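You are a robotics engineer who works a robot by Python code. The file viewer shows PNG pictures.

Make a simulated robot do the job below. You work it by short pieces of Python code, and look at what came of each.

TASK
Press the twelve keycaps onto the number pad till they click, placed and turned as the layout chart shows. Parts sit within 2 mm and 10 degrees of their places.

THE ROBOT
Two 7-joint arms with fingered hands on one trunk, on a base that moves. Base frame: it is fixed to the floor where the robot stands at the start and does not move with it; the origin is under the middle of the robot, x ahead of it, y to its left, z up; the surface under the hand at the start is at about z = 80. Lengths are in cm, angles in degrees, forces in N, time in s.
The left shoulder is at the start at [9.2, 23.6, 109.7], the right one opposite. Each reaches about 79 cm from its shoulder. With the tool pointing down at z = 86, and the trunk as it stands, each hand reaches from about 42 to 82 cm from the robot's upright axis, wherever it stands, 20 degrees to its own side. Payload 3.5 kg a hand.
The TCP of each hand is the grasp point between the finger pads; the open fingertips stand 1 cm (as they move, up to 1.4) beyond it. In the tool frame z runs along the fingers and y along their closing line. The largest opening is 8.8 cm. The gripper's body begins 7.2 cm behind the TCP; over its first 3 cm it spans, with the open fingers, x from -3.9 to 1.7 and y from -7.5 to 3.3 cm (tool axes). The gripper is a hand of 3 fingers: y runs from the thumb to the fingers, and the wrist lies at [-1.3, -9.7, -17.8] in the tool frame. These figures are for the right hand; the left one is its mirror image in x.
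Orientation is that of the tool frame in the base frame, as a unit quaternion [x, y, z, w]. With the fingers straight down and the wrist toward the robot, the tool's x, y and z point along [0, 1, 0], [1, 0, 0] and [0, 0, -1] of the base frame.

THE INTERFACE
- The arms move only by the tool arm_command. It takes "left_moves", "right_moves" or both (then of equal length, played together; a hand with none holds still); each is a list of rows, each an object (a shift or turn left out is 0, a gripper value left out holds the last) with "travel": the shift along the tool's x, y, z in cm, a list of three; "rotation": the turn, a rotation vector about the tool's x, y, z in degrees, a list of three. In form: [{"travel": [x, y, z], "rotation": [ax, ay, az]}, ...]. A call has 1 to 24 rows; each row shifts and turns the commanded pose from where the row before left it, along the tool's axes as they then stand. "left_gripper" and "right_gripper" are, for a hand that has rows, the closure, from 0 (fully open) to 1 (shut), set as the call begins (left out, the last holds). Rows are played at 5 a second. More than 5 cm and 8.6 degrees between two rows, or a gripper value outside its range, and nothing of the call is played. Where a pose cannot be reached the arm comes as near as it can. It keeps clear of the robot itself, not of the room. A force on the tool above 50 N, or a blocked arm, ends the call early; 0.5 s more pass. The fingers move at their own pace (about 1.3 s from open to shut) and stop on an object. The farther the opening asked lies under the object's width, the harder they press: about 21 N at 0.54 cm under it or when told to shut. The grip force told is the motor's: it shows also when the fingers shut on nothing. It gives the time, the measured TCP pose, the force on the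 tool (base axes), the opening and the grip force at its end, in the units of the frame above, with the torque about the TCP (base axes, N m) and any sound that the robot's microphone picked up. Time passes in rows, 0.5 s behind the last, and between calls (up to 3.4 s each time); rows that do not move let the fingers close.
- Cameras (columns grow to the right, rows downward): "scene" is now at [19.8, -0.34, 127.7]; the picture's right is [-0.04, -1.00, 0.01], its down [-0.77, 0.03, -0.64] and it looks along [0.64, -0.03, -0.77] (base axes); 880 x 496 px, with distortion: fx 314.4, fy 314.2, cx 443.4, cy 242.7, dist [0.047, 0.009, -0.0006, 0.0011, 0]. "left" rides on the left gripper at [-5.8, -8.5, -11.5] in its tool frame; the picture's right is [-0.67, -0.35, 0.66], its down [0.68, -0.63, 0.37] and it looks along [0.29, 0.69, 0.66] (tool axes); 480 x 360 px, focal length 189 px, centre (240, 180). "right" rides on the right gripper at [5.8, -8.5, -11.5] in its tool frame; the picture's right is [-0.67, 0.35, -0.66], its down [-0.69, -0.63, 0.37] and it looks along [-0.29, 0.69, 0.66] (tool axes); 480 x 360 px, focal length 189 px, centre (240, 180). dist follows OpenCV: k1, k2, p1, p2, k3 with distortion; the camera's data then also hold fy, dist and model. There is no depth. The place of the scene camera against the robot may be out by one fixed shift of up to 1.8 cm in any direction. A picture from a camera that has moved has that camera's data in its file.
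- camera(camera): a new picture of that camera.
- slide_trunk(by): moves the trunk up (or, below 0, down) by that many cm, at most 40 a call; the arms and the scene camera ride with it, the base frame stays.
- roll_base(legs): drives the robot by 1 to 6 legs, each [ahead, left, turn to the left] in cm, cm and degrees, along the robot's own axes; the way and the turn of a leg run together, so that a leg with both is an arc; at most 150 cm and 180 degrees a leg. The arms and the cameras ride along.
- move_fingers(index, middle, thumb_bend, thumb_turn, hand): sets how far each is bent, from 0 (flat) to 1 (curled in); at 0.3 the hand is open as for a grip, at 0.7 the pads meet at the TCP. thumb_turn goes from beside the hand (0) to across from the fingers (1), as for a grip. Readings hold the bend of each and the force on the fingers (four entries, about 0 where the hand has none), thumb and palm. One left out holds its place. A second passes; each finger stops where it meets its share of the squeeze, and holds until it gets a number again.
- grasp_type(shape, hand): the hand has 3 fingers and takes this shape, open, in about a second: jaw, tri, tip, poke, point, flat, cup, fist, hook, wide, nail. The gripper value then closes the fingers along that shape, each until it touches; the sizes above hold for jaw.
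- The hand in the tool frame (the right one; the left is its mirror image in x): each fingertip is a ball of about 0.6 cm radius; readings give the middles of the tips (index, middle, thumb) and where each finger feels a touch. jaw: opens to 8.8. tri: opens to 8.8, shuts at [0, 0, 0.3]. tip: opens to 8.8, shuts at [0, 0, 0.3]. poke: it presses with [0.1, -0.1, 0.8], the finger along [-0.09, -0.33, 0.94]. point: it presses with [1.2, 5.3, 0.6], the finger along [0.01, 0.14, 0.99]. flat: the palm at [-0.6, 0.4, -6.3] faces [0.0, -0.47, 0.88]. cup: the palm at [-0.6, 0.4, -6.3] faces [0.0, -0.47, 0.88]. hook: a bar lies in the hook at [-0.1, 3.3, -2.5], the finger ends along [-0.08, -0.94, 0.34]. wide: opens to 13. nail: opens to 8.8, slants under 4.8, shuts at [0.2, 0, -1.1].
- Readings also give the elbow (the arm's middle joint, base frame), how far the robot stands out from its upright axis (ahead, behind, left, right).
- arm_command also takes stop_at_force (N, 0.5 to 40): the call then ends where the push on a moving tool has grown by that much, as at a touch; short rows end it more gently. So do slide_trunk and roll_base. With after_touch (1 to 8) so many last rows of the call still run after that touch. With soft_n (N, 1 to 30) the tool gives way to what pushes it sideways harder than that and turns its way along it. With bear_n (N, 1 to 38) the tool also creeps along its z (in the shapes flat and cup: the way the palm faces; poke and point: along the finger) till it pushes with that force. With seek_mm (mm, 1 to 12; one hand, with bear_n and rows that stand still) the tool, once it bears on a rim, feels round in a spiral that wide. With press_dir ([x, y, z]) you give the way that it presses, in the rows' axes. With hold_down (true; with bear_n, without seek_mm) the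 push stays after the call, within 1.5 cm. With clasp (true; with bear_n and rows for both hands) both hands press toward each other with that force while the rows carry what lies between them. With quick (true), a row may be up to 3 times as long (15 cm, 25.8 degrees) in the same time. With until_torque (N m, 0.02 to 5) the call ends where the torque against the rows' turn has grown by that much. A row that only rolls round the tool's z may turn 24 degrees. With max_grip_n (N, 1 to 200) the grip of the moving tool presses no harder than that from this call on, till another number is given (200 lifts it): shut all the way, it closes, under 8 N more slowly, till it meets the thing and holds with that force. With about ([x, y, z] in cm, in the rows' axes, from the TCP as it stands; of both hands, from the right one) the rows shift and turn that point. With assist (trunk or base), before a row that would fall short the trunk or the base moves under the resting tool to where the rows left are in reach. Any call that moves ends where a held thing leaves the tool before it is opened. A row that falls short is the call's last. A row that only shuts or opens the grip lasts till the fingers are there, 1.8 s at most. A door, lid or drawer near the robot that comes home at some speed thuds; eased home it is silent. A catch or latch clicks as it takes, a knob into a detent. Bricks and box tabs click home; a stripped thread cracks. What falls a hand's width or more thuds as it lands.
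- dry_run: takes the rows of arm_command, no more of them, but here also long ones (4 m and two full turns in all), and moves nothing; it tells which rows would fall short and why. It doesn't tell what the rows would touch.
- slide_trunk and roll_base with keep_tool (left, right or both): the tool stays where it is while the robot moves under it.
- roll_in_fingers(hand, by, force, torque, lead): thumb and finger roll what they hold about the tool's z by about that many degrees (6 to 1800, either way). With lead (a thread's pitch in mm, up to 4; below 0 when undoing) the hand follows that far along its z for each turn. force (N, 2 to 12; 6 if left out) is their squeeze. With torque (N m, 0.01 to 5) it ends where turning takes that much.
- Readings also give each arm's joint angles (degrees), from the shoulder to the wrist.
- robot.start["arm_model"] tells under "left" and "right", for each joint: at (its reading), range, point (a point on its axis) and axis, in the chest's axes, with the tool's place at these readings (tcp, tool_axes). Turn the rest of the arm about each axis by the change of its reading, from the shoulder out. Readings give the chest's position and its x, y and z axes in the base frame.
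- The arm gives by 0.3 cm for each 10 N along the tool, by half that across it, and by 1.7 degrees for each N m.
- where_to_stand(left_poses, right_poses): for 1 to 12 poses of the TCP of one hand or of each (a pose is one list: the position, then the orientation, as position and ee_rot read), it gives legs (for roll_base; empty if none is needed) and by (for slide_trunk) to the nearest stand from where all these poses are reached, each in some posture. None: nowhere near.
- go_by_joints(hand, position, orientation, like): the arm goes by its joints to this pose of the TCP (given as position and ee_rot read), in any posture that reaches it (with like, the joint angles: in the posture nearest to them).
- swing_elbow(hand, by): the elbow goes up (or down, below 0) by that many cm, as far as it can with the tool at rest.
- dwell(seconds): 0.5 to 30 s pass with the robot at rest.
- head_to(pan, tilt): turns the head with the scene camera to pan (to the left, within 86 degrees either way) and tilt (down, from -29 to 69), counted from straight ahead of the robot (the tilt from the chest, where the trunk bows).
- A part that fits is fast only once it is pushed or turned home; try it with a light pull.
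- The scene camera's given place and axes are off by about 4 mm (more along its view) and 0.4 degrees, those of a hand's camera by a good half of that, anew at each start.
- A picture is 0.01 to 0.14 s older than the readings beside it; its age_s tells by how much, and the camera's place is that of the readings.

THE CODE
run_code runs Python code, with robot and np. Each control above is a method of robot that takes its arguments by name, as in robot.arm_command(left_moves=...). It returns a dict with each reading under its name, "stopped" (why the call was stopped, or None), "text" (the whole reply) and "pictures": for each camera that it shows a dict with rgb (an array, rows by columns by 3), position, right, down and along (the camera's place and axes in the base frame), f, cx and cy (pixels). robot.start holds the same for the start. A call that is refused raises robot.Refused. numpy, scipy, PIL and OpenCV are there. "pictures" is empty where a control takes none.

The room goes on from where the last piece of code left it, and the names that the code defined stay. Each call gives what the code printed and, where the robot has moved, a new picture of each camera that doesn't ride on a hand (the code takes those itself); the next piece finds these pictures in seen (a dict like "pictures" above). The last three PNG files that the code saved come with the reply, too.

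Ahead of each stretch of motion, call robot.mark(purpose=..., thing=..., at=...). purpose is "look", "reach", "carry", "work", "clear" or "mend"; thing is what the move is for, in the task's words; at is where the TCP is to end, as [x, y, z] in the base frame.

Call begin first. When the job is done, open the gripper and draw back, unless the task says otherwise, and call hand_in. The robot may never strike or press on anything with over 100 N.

Request:
begin()

```text
The code runs in /workdir/runs/start0.
t: 0.0
left_position: [46.83, 30.91, 108.84]
left_ee_rot: [0.707, 0.707, -0.001, 0.001]
left_ft_force: [-0.3, -0.3, 1.2]
left_torque: [-0.02, -0.03, 0.01]
left_grip_width: 8.79
left_grip_force: 0.1
left_shape: jaw
left_bend: [0.3, 0.3, 0.3, 0.97]
left_finger forces: [0.1, 0.0, 0.0, 0.1, 0.0, 0.0]
left_fingertips: [[-0.52, 4.91, 0.24], [0.92, 5.0, 0.28], [0.0, -4.9, 0.09]]
left_joint angles: [71.1, 96.4, -26.8, 121.9, 118.9, -101.3, 80.4]
left_elbow: [18.8, 51.82, 116.85]
right_position: [49.37, -14.48, 106.66]
right_ee_rot: [0.707, 0.707, 0.0, 0.0]
right_ft_force: [0.8, -0.3, 0.1]
right_torque: [-0.01, 0.0, 0.0]
right_grip_width: 8.76
right_grip_force: 0.0
right_shape: jaw
right_bend: [0.3, 0.3, 0.3, 0.97]
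right_finger forces: [0.0, 0.0, 0.0, 0.1, 0.0, 0.0]
right_fingertips: [[0.43, 4.88, 0.16], [-0.93, 4.94, 0.34], [-0.01, -4.99, 0.08]]
right_joint angles: [111.6, 71.8, -70.3, 121.7, -132.8, 102.3, -135.1]
right_elbow: [30.07, -42.87, 121.48]
trunk travel left (down, up): [-17.5, 28.0]
robot x, y, heading: [-0.16, 0.38, -0.2]
stands out: [55.7, 23.0, 58.4, 49.0]
chest position: [3.47, 0.07, 109.45]
chest axes: [[0.9781, -0.0001, -0.2081], [0.0, 1.0, -0.0006], [0.2081, 0.0005, 0.9781]]
head pan, tilt: [-2.4, 38.4]
at 0 s; pictures: scene
```

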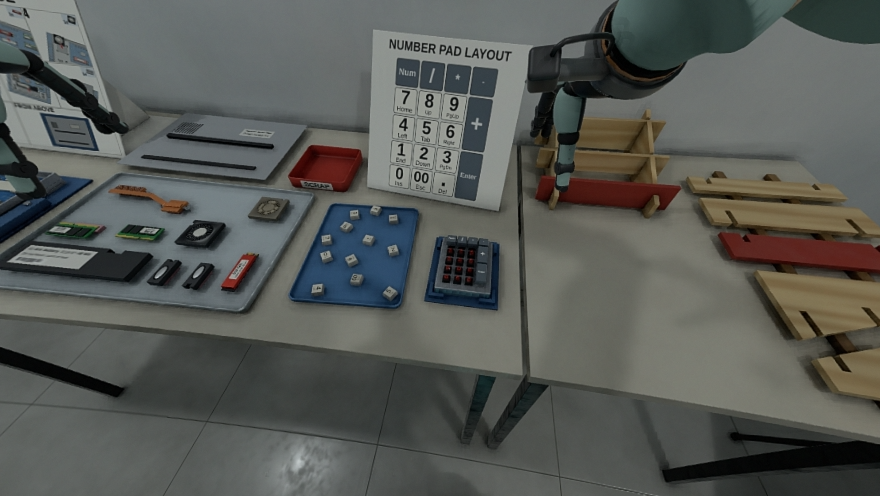

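```python
import numpy as np, cv2
from PIL import Image
print(robot.start.keys())
p=robot.start['pictures']
for k in p:
    print(k,{a:(b if a!='rgb' else b.shape) for a,b in p[k].items()})
sc=robot.camera(camera='scene')['pictures']['scene']
im=Image.fromarray(sc['rgb'])
im.crop((280,190,520,320)).resize((1440,780),Image.LANCZOS).save('a.png')
im.crop((350,20,550,220)).resize((1000,1000),Image.LANCZOS).save('b.png')
l=robot.camera(camera='left')['pictures']['left'];r=robot.camera(camera='right')['pictures']['right']
Image.fromarray(np.hstack([l['rgb'],r['rgb']])).resize((1920,720),Image.LANCZOS).save('c.png')
print({a:b for a,b in r.items() if a!='rgb'})
print(robot.start['arm_model'])
```

```text
dict_keys(['stopped', 'text', 't', 'left_position', 'left_ee_rot', 'left_ft_force', 'left_torque', 'left_grip_width', 'left_grip_force', 'left_shape', 'left_bend', 'left_finger forces', 'left_fingertips', 'left_joint angles', 'left_elbow', 'right_position', 'right_ee_rot', 'right_ft_force', 'right_torque', 'right_grip_width', 'right_grip_force', 'right_shape', 'right_bend', 'right_finger forces', 'right_fingertips', 'right_joint angles', 'right_elbow', 'trunk travel left (down, up)', 'robot x, y, heading', 'stands out', 'chest position', 'chest axes', 'head pan, tilt', 'pictures', 'arm_model'])
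scene {'position': array([ 19.8 ,  -0.34, 127.7 ]), 'right': array([-0.0406, -0.9991,  0.0092]), 'down': array([-0.77  ,  0.0254, -0.6375]), 'along': array([ 0.6367, -0.033 , -0.7704]), 'f': 314.4, 'cx': 443.4, 'cy': 242.7, 'fy': 314.2, 'dist': array([ 0.047 ,  0.009 , -0.0006,  0.0011,  0.    ]), 'model': 'radial', 'age_s': 0.097, 'rgb': (496, 880, 3)}
right {'position': array([ 40.74,  -8.47, 118.12]), 'right': array([ 0.3487, -0.6701,  0.6553]), 'down': array([-0.6306, -0.685 , -0.3648]), 'along': array([ 0.6934, -0.2861, -0.6614]), 'f': 189.0, 'cx': 240.0, 'cy': 180.0, 'age_s': 0.119, 'rgb': (360, 480, 3)}
left {'position': array([ 38.41,  24.92, 120.33]), 'right': array([-0.3492, -0.6706, -0.6545]), 'down': array([-0.6301,  0.685 , -0.3657]), 'along': array([ 0.6936,  0.2846, -0.6617]), 'f': 189.0, 'cx': 240.0, 'cy': 180.0, 'age_s': 0.105, 'rgb': (360, 480, 3)}
{'position': array([ 40.74,  -8.47, 118.12]), 'right': array([ 0.3487, -0.6701,  0.6553]), 'down': array([-0.6306, -0.685 , -0.3648]), 'along': array([ 0.6934, -0.2861, -0.6614]), 'f': 189.0, 'cx': 240.0, 'cy': 180.0, 'age_s': 0.119}
{'left': {'at': [71.08, 96.37, -26.8, 121.92, 118.88, -101.26, 80.36], 'range': [[-66.0, 170.0], [-23.0, 147.0], [-147.0, 147.0], [2.0, 144.0], [-164.0, 164.0], [-164.0, 164.0], [-172.0, 172.0]], 'point': [[3.62, 17.24, 0.07], [5.49, 23.58, 1.37], [7.09, 32.22, 3.48], [12.85, 51.54, 10.26], [18.99, 46.58, 15.71], [28.83, 32.0, 23.99], [32.99, 32.01, 20.39]], 'axis': [[0.0011, -0.9552, -0.296], [0.3213, -0.28, 0.9046], [-0.1766, -0.9562, -0.2333], [0.6856, 0.0505, -0.7262], [-0.506, 0.7502, -0.4255], [-0.9367, -0.1457, -0.3185], [-0.7563, -0.0008, 0.6542]], 'slides': [False, False, False, False, False, False, False], 'tcp': [42.04, 30.75, 8.64], 'tool_axes': [[-0.0009, 1.0, 0.0002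], [0.9776, 0.0009, 0.2103], [0.2103, 0.0004, -0.9776]]}, 'right': {'at': [111.61, 71.81, -70.32, 121.75, -132.81, 102.3, -135.13], 'range': [[-66.0, 170.0], [-23.0, 147.0], [-147.0, 147.0], [2.0, 144.0], [-164.0, 164.0], [-164.0, 164.0], [-172.0, 172.0]], 'point': [[3.62, -17.36, 0.05], [5.46, -23.3, 2.66], [10.31, -29.77, 6.69], [23.33, -42.85, 17.28], [27.53, -34.68, 20.04], [31.77, -15.84, 22.27], [35.92, -15.83, 18.67]], 'axis': [[-0.0009, -0.9555, 0.295], [0.3713, -0.2742, -0.8871], [0.5369, -0.7161, 0.4461], [-0.6047, 0.042, 0.7953], [0.2177, 0.9693, 0.1143], [-0.022, 0.614, -0.789], [0.7561, 0.0007, -0.6545]], 'slides': [False, False, False, False, False, False, False], 'tcp': [44.97, -14.56, 6.92], 'tool_axes': [[-0.0005, 1.0, 0.0004], [0.9777, 0.0004, 0.21], [0.21, 0.0005, -0.9777]]}}
at 0 s; pictures: a.png, b.png, c.png
```

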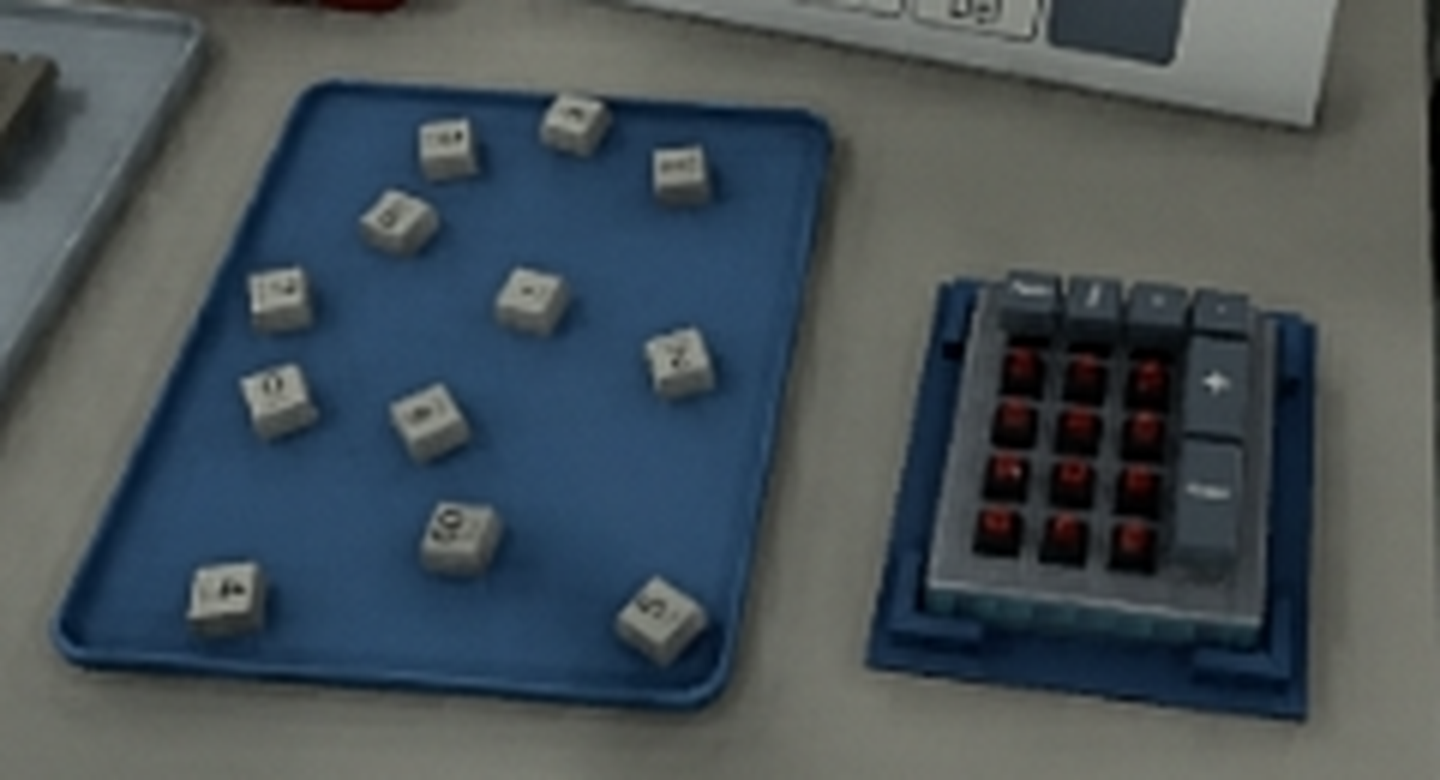

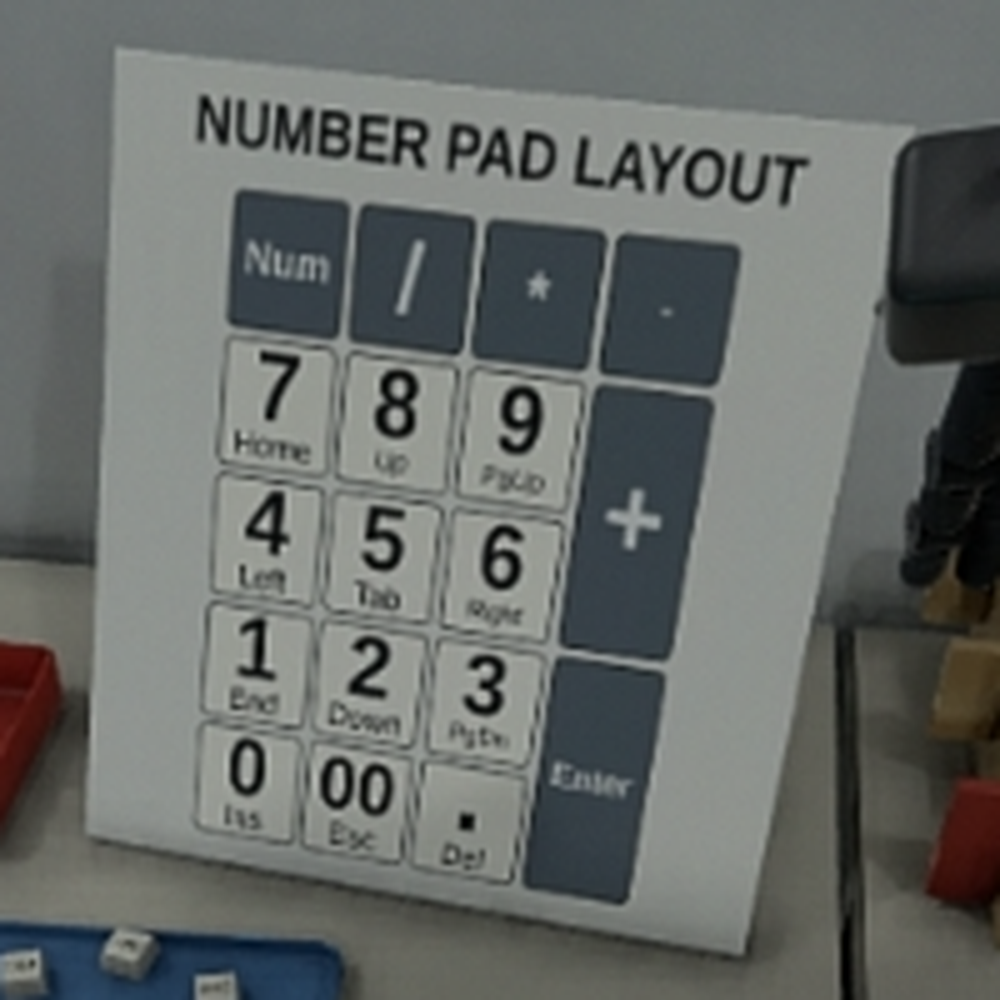

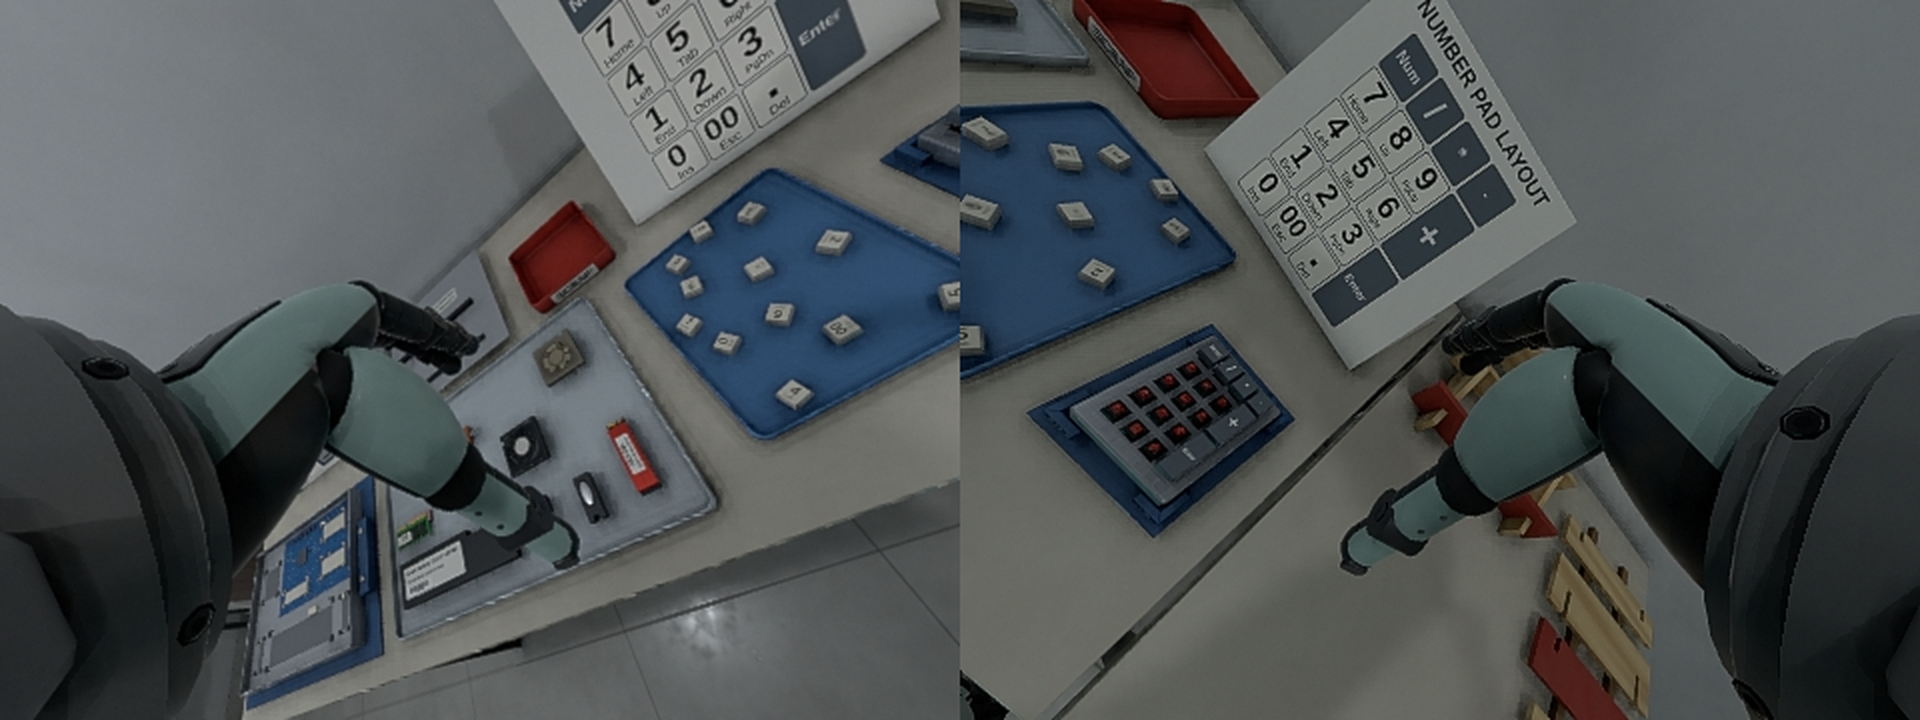

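```python
from scipy.spatial.transform import Rotation as Rot
from scipy.optimize import least_squares
def ray(c,u,v):
    if 'dist' in c and c['dist'] is not None:
        K=np.array([[c['f'],0,c['cx']],[0,c.get('fy',c['f']),c['cy']],[0,0,1]])
        x,y=cv2.undistortPoints(np.array([[[u,v]]],float),K,np.array(c['dist']))[0,0]
    else:
        x,y=(u-c['cx'])/c['f'],(v-c['cy'])/c['f']
    d=x*np.array(c['right'])+y*np.array(c['down'])+np.array(c['along'])
    return d/np.linalg.norm(d)
def hit(c,u,v,z):
    d=ray(c,u,v);o=np.array(c['position']);return o+d*(z-o[2])/d[2]
def proj(c,P):
    P=np.atleast_2d(np.array(P,float))-np.array(c['position'])
    X=P@np.array(c['right']);Y=P@np.array(c['down']);Z=P@np.array(c['along'])
    x=X/Z;y=Y/Z
    if 'dist' in c and c['dist'] is not None:
        k1,k2,p1,p2,k3=c['dist'];r2=x*x+y*y;g=1+k1*r2+k2*r2**2+k3*r2**3
        x,y=x*g+2*p1*x*y+p2*(r2+2*x*x),y*g+p1*(r2+2*y*y)+2*p2*x*y
    return np.stack([c['f']*x+c['cx'],c.get('fy',c['f'])*y+c['cy']],1)
def tri(obs):
    A=np.zeros((3,3));b=np.zeros(3)
    for c,u,v in obs:
        d=ray(c,u,v);M=np.eye(3)-np.outer(d,d);A+=M;b+=M@np.array(c['position'])
    P=np.linalg.solve(A,b)
    return P,[np.round(proj(c,P)[0]-[u,v],1) for c,u,v in obs]
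def shot(cam,n=1):
    ps=[robot.camera(camera=cam)['pictures'][cam] for i in range(n)]
    c=dict(ps[-1]);c['rgb']=np.mean([p['rgb'].astype(np.float32) for p in ps],0);return c
def ortho(c,x0,x1,y0,y1,z,s=40,gain=1.5):
    # up = +x, left = +y
    xs=np.arange(x1,x0,-1/s);ys=np.arange(y1,y0,-1/s)
    X,Y=np.meshgrid(xs,ys,indexing='ij')
    uv=proj(c,np.stack([X.ravel(),Y.ravel(),np.full(X.size,z)],1)).astype(np.float32)
    o=cv2.remap(c['rgb'].astype(np.float32),uv[:,0].reshape(X.shape),uv[:,1].reshape(X.shape),cv2.INTER_CUBIC)
    return np.clip(o*gain,0,255).astype(np.uint8)
def crop(c,u0,v0,u1,v1,s,gain=1.5):
    a=np.clip(c['rgb'][v0:v1,u0:u1].astype(np.float32)*gain,0,255).astype(np.uint8)
    return cv2.resize(a,None,fx=s,fy=s,interpolation=cv2.INTER_CUBIC)
def save(a,n): Image.fromarray(a).save(n)
a=robot.camera(camera='scene');b=robot.camera(camera='scene')
print(np.abs(a['pictures']['scene']['rgb'].astype(float)-b['pictures']['scene']['rgb']).mean(),a.get('t'),b.get('t'))
S0=shot('scene',8);L0=shot('left',8);R0=shot('right',8)
save(crop(S0,280,190,520,320,6),'a.png')
save(crop(L0,300,70,480,230,7),'b.png')
save(crop(R0,0,40,180,280,6),'c.png')
```

```text
0.8558238636363636 None None
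at 0 s; pictures: a.png, b.png, c.png
```

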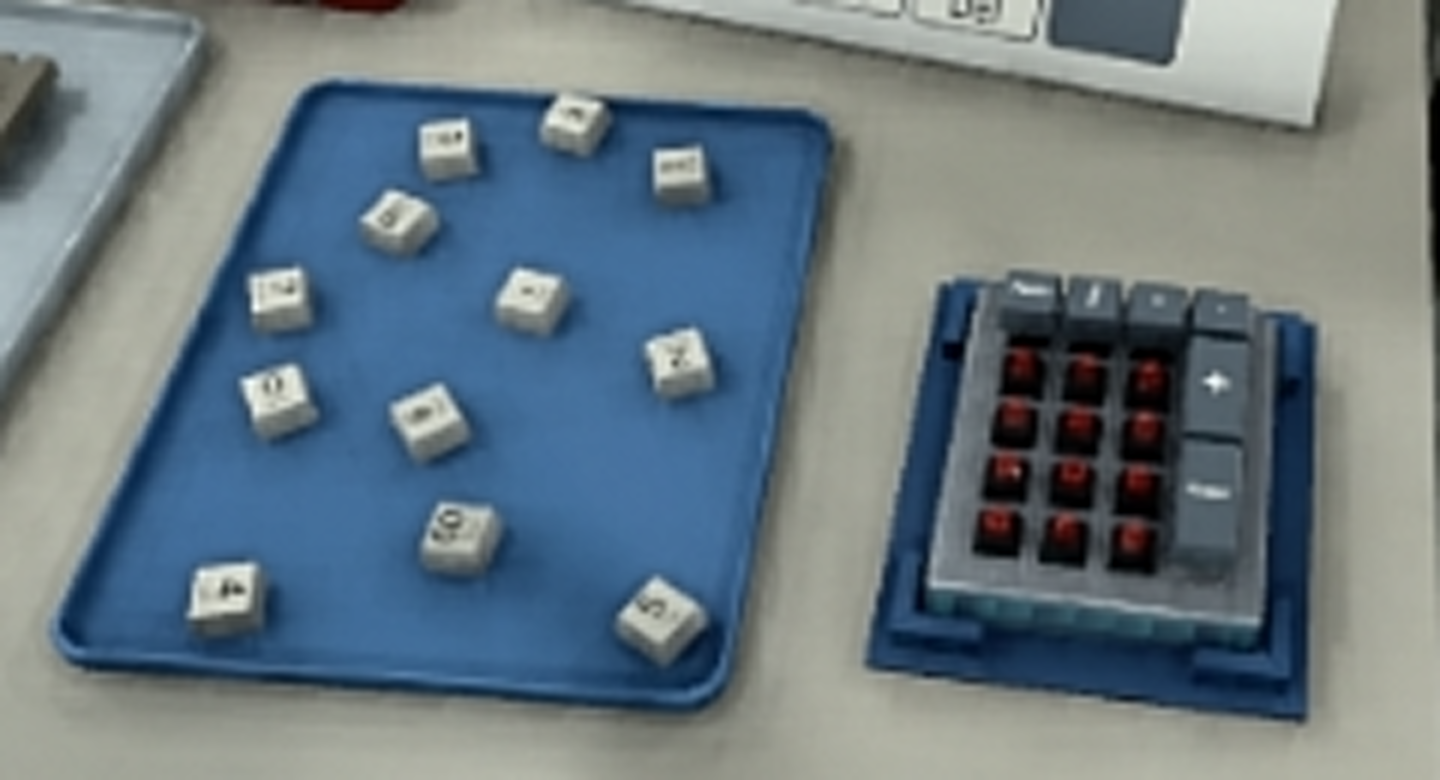

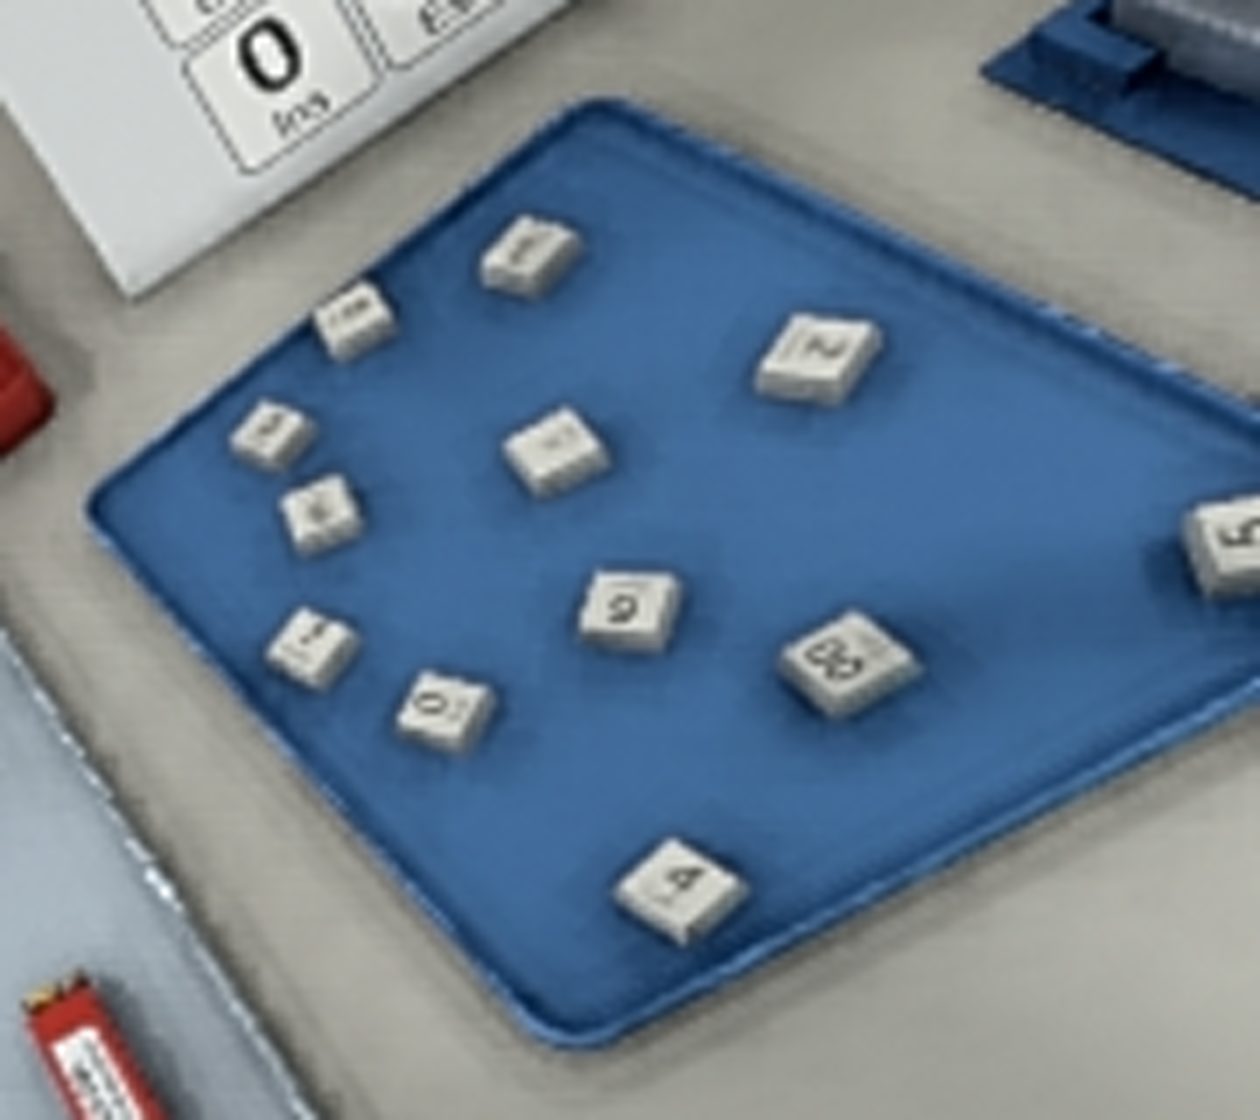

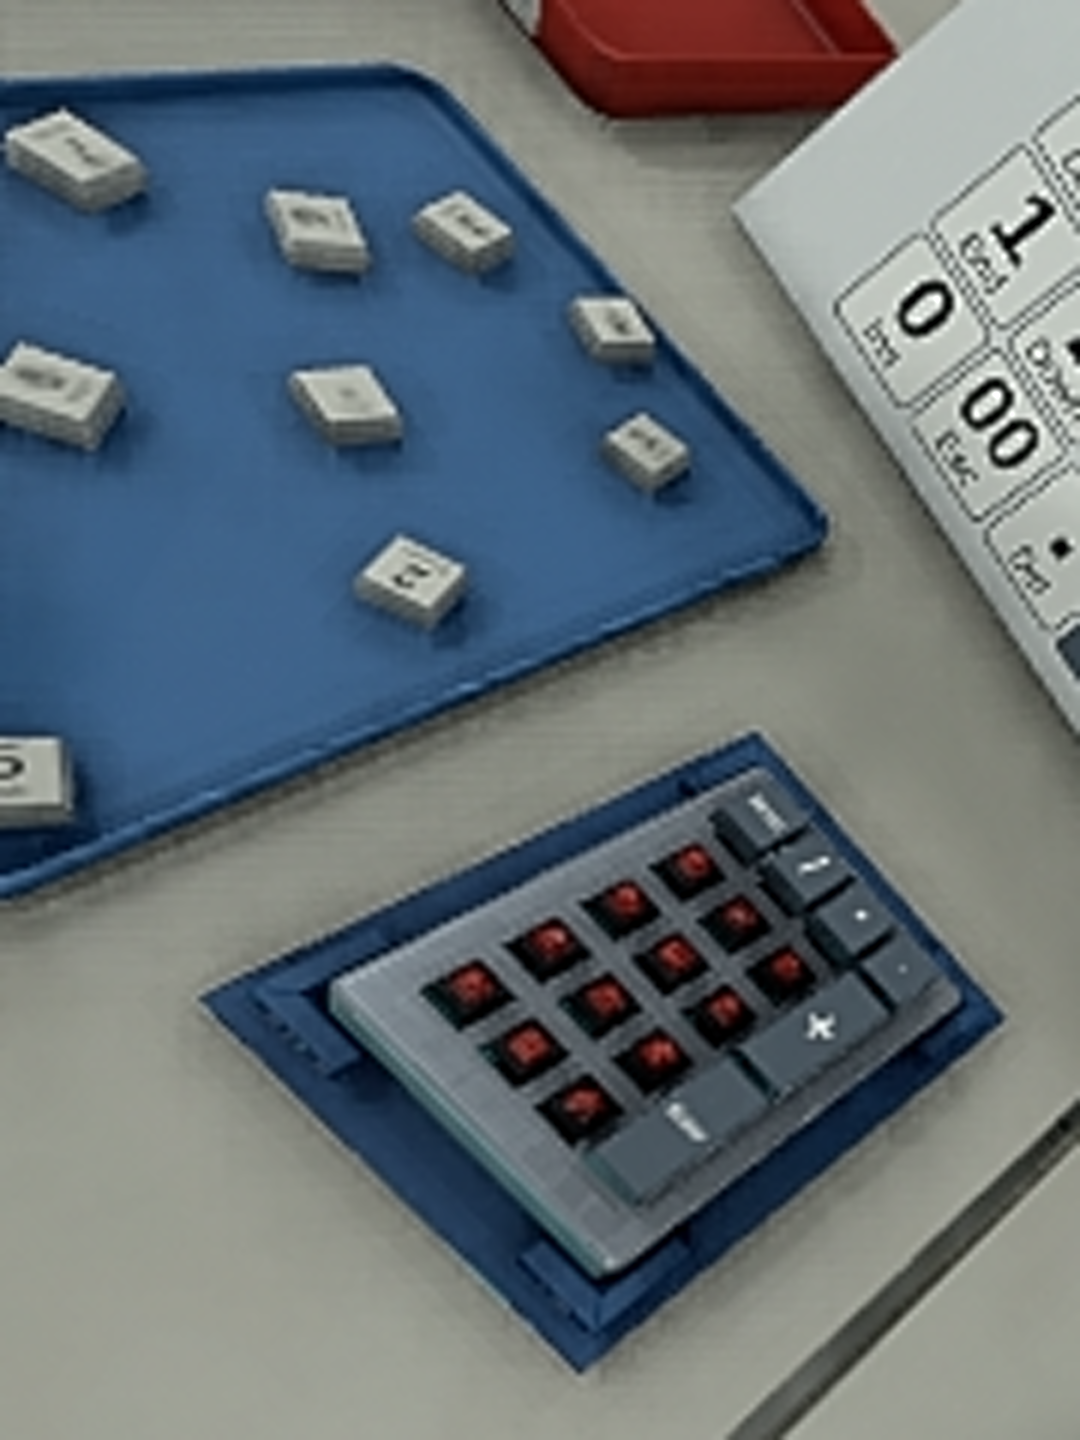

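```python
def ortho(c,x0,x1,y0,y1,z,s=40,gain=1.5):
    xs=x1-(np.arange(int(round((x1-x0)*s)))+.5)/s;ys=y1-(np.arange(int(round((y1-y0)*s)))+.5)/s
    X,Y=np.meshgrid(xs,ys,indexing='ij')
    uv=(proj(c,np.stack([X.ravel(),Y.ravel(),np.full(X.size,z)],1))-0.5).astype(np.float32)
    o=cv2.remap(c['rgb'].astype(np.float32),uv[:,0].reshape(X.shape),uv[:,1].reshape(X.shape),cv2.INTER_CUBIC)
    return np.clip(o*gain,0,255).astype(np.uint8)
s_=lambda x,y:(S0,280+x/6,190+y/6)
l_=lambda x,y:(L0,300+x/7,70+y/7)
r_=lambda x,y:(R0,x/6,40+y/6)
pts={'2':[s_(679,353),l_(820,345),r_(412,572)],
'dot':[s_(532,291),l_(555,443),r_(343,393)],
'A':[s_(680,165),l_(527,247),r_(646,444)],
'B':[s_(575,114),l_(352,311),r_(612,320)],
'C':[s_(445,139),l_(270,428),r_(463,224)],
'D':[s_(398,213),l_(320,508),r_(315,219)],
'E':[s_(278,288),l_(311,641),r_(73,152)],
'00':[s_(459,527),l_(848,655)],
'4':[s_(226,587),l_(680,882)],
'sw0':[s_(998,521),r_(474,984)],
'sw9':[s_(1152,373),r_(787,964)],
'sw7':[s_(1024,361),r_(693,861)],
'swd':[s_(1133,536),r_(586,1103)],
'jigFL':[s_(866,665),r_(198,999)],
'jigFR':[s_(1306,720),r_(583,1372)],
'jigBL':[s_(940,283),r_(757,731),l_(980,72)],
'chartL':[(S0,350+87/5,20+835/5),l_(133,298),r_(733,210)],
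}
for k,o in pts.items():
    P,e=tri(o);print(k,P.round(2),e)
    if len(o)==3: print('    hands only',tri([x for x in o if x[0] is not S0])[0].round(2))
save(np.hstack([ortho(c,43,72,-10,23,80.9,20) for c in (S0,L0,R0)]),'a.png')
```

```text
2 [56.87  6.64 82.06] [array([ 2.4, -2.2]), array([0. , 2.4]), array([-1.8, -0.7])]
    hands only [57.01  6.38 82.24]
dot [59.55 11.48 82.06] [array([ 2.1, -2.2]), array([0.1, 2.1]), array([-1.6, -0.5])]
    hands only [59.68 11.24 82.26]
A [65.    7.12 82.  ] [array([ 2.1, -1.8]), array([0.1, 1.9]), array([-1.4, -0.7])]
    hands only [65.14  6.87 82.12]
B [67.57 10.88 82.08] [array([ 2. , -2.1]), array([0.1, 1.9]), array([-1.4, -0.5])]
    hands only [67.71 10.64 82.26]
C [66.43 15.05 82.06] [array([ 2.5, -1.9]), array([0. , 1.9]), array([-1.8, -1. ])]
    hands only [66.59 14.76 82.19]
D [63.06 16.17 82.04] [array([ 2.3, -2. ]), array([-0.1,  1.8]), array([-2. , -0.6])]
    hands only [63.19 15.9  82.21]
E [59.9  19.32 82.  ] [array([ 3. , -1.8]), array([-0.2,  2. ]), array([-2.5, -1.4])]
    hands only [60.05 19.01 82.11]
00 [50.4  12.63 82.52] [array([ 1.3, -2.6]), array([1.3, 2.8])]
4 [48.62 18.63 82.62] [array([ 1.8, -2.7]), array([1.2, 3.1])]
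sw0 [49.89 -2.65 81.84] [array([0.9, 0.5]), array([-0.4, -1.1])]
sw9 [54.9  -7.54 82.22] [array([0.6, 0.3]), array([-0.2, -0.6])]
sw7 [55.67 -3.67 81.97] [array([0.6, 0.4]), array([-0.2, -0.7])]
swd [49.12 -6.53 82.03] [array([1.2, 0.5]), array([-0.6, -1.3])]
jigFL [46.91  1.29 79.03] [array([0.8, 0.5]), array([-0.4, -1.1])]
jigFR [ 44.75 -11.25  79.06] [array([1.2, 0.3]), array([-0.7, -1.1])]
jigBL [60.5  -1.53 80.77] [array([ 2.2, -1.8]), array([-1.6, -0.5]), array([-0.2,  2. ])]
    hands only [60.64 -1.78 80.88]
chartL [75.65 13.56 81.18] [array([ 2.3, -2.1]), array([-0.1,  1.5]), array([-1.8, -0.5])]
    hands only [75.84 13.28 81.3 ]
at 0 s; pictures: a.png
```

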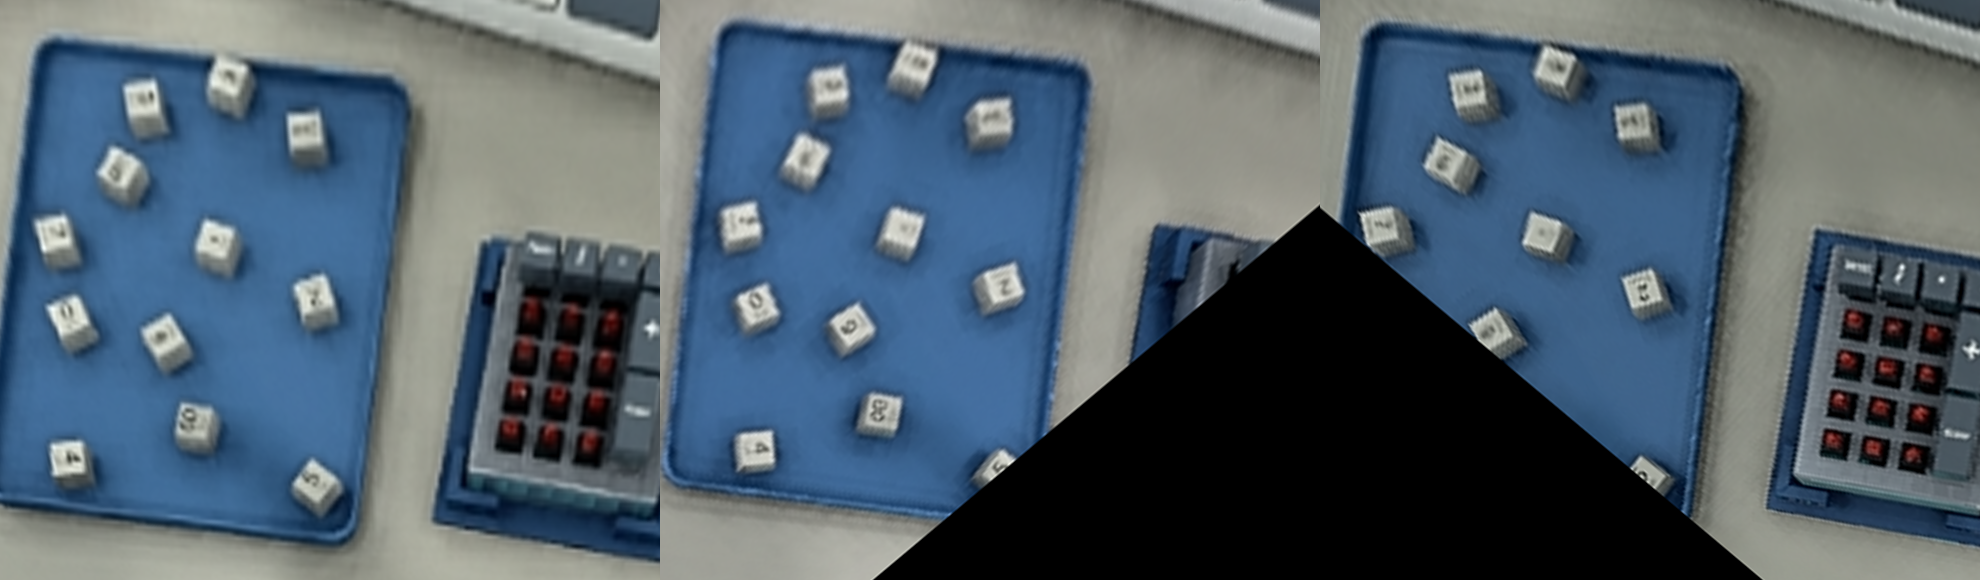

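```python
st=robot.start
AM=st['arm_model']
def fk(hand,q,chestp=None,chestR=None):
    m=AM[hand];R=np.eye(3);t=np.zeros(3);pts=[]
    for i in range(7):
        p=np.array(m['point'][i]);a=np.array(m['axis'][i]);a=a/np.linalg.norm(a)
        pts.append(R@p+t)
        Ri=Rot.from_rotvec(a*np.radians(q[i]-m['at'][i])).as_matrix()
        t=R@(p-Ri@p)+t;R=R@Ri
    cp=np.array(st['chest position']) if chestp is None else chestp
    cR=np.array(st['chest axes']).T if chestR is None else chestR
    return cp+cR@(R@np.array(m['tcp'])+t),cR@R@np.array(m['tool_axes']).T,[cp+cR@p for p in pts]
print(fk('right',AM['right']['at'])[:2])
RD=np.array([[0,1,0],[1,0,0],[0,0,-1.]]).T
def Ryaw(psi): return Rot.from_euler('z',psi,degrees=True).as_matrix()@RD
def ik(hand,P,R,q0,w=0.002):
    rg=np.array(AM[hand]['range'])
    q0=np.clip(q0,rg[:,0]+1,rg[:,1]-1)
    def f(q):
        p,r,_=fk(hand,q)
        return np.r_[p-P,Rot.from_matrix(r@R.T).as_rotvec()*20,(q-q0)*w]
    s=least_squares(f,q0,bounds=(rg[:,0],rg[:,1]))
    return s.x,np.linalg.norm(s.fun[:6])
for hand in ('right','left'):
  for P in ([52.5,-5,83],[57,12,82],[66,12,82],[48,18,82]):
    out=[]
    for sgn in (1,-1):
        q=np.array(AM[hand]['at']);p0=np.array(st[hand+'_position'])
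        for f in np.linspace(0,1,6)[1:]:
            q,e=ik(hand,p0+(np.array(P)-p0)*f,Ryaw(0),q)
        last=None
        for psi in range(0,271,10):
            q,e=ik(hand,np.array(P),Ryaw(sgn*psi),q)
            if e>0.2:break
            last=(sgn*psi,q.round(0))
        out.append(last)
    print(hand,P,out)
```

```text
(array([ 48.895209, -14.491037, 106.868931]), array([[-4.05810000e-04,  9.99989370e-01,  1.94163000e-03],
       [ 1.00000025e+00,  4.07230000e-04, -9.85000000e-06],
       [-1.04710000e-04,  1.94139000e-03, -9.99989670e-01]]))
right [52.5, -5, 83] [(60, array([ 101.,   53., -102.,  102., -105.,   31., -172.])), (-270, array([  53.,   14.,  -12.,   87., -164.,  122.,   89.]))]
right [57, 12, 82] [(50, array([  90.,   19.,  -77.,   70., -129.,   55., -169.])), (-50, array([ 103.,  -21.,  -85.,   11., -154.,  106., -107.]))]
right [66, 12, 82] [(30, array([  93.,    2.,  -69.,   32., -131.,   56., -171.])), (0, array([  99.,  -10.,  -74.,   13., -142.,   65., -143.]))]
right [48, 18, 82] [(70, array([ 100.,   15.,  -91.,   77., -112.,   43., -172.])), (-50, array([ 106.,  -23.,  -87.,   29., -155.,  120.,  -98.]))]
left [52.5, -5, 83] [(80, array([ 125.,   -9., -138.,   48.,  163., -100.,  172.])), (-150, array([  91.,    4.,  -52.,   26.,  141., -126.,  -66.]))]
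left [57, 12, 82] [(50, array([  73.,   32.,  -60.,   90.,   89., -142.,  165.])), (-160, array([  89.,   16.,  -51.,   18.,  148., -148.,  -78.]))]
left [66, 12, 82] [(80, array([  88.,    7.,  -47.,   25.,   68., -125.,  154.])), (-90, array([ 85.,  21., -35.,  18., 118., -97., -56.]))]
left [48, 18, 82] [(40, array([  66.,   51.,  -63.,  121.,   91., -141.,  168.])), (-270, array([  82.,   43.,  -75.,  101.,  142., -164., -122.]))]
at 0 s; pictures: none, as the robot has not moved
```

```python
def adj(c,d):
    c=dict(c);R=Rot.from_rotvec(np.radians(d[3:6])).as_matrix()
    c['position']=np.array(c['position'])+d[:3]
    B=np.array([c['right'],c['down'],c['along']]).T
    U,_,Vt=np.linalg.svd(B);B=R@U@Vt
    c['right'],c['down'],c['along']=B.T
    return c
pts.update({'0':[s_(274,390),l_(443,706)],'F':[s_(427,412),l_(628,603),r_(57,385)],
 'jigBR':[s_(1318,316),r_(1004,1016)],
 'Num':[s_(1033,288),r_(767,812)],'plus':[s_(1216,382),r_(821,1026)],'Enter':[s_(1208,490),r_(686,1121)],'star':[s_(1159,300),r_(860,915)],'minus':[s_(1221,309),r_(902,968)],
 'caseFL':[s_(925,590),r_(329,990)],'caseFR':[s_(1262,623),r_(607,1272)]})
names=list(pts);cams=[S0,L0,R0]
def res(x):
    cs=[adj(cams[i],x[6*i:6*i+6]) for i in range(3)];r=[]
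    for j,k in enumerate(names):
        for c,u,v in pts[k]:
            i=[n for n in range(3) if cams[n] is c][0]
            r+=list((proj(cs[i],x[18+3*j:21+3*j])[0]-[u,v])/0.4)
    r+=list(x[:6]/[1,1,1,.3,.3,.3])+list(x[6:12]/[.15,.15,.15,.15,.15,.15])+list(x[12:18]/[.15,.15,.15,.15,.15,.15])
    return np.array(r)
x0=np.r_[np.zeros(18),np.concatenate([tri(pts[k])[0] for k in names])]
s=least_squares(res,x0);print(s.x[:18].reshape(3,6).round(2),np.sqrt(np.mean(s.fun**2)))
PT={k:s.x[18+3*j:21+3*j] for j,k in enumerate(names)}
for k in PT:print(k,PT[k].round(2))
dS=s.x[:6];S0a,L0a,R0a=[adj(cams[i],s.x[6*i:6*i+6]) for i in range(3)]
zt=np.mean([PT[k][2] for k in ['2','dot','A','B','C','D','E']])
PT['5']=hit(S0a,280+659/6,190+608/6,zt)
ks=['4','00','5','0','F','2','dot','E','D','C','B','A']
rows=[np.hstack([ortho(c,PT[k][0]-1.5,PT[k][0]+1.5,PT[k][1]-1.5,PT[k][1]+1.5,zt,50,1.4) for k in ks]) for c in (S0a,L0a,R0a)]
save(np.vstack(rows),'a.png')
```

```text
[[ 0.5  -0.75 -0.2   0.05 -0.3   0.05]
 [-0.07  0.01 -0.02 -0.01  0.05  0.  ]
 [ 0.06  0.01  0.02  0.    0.03 -0.06]] 0.3687282688389807
2 [56.99  6.37 82.19]
dot [59.67 11.21 82.2 ]
A [65.14  6.85 82.09]
B [67.71 10.61 82.16]
C [66.6  14.77 82.13]
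D [63.2  15.88 82.16]
E [60.06 19.02 82.08]
00 [50.89 12.22 82.06]
4 [49.09 18.3  82.16]
sw0 [49.36 -3.1  83.85]
sw9 [54.01 -7.73 84.4 ]
sw7 [54.73 -4.08 84.2 ]
swd [48.64 -6.8  83.99]
jigFL [46.57  0.65 81.07]
jigFR [ 44.52 -11.29  81.01]
jigBL [60.62 -1.78 80.9 ]
chartL [75.87 13.29 81.2 ]
0 [55.92 18.33 82.25]
F [55.11 13.69 82.  ]
jigBR [ 57.91 -13.53  82.09]
Num [56.63 -4.43 85.26]
plus [53.   -9.46 85.16]
Enter [49.23 -8.76 85.28]
star [56.02 -8.11 85.28]
minus [55.61 -9.93 85.25]
caseFL [47.84 -1.1  82.77]
caseFR [46.09 -9.97 83.56]
at 0 s; pictures: a.png
```

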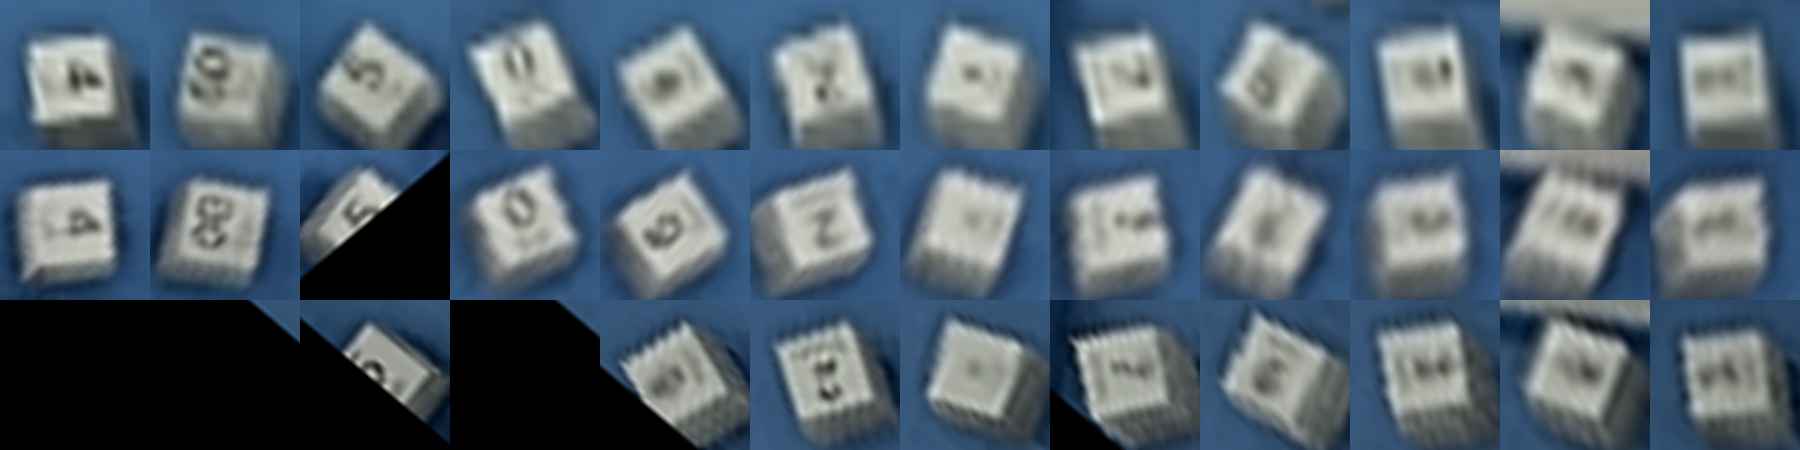

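```python
save(np.hstack([crop(L0,170,130,310,300,6,2.2),crop(R0,170,130,310,300,6,2.2)]),'a.png')
save(np.hstack([crop(S0,0,40,150,220,5,2.0),crop(S0,500,30,650,210,5,2.0)]),'b.png')
```

```text
at 0 s; pictures: a.png, b.png
```

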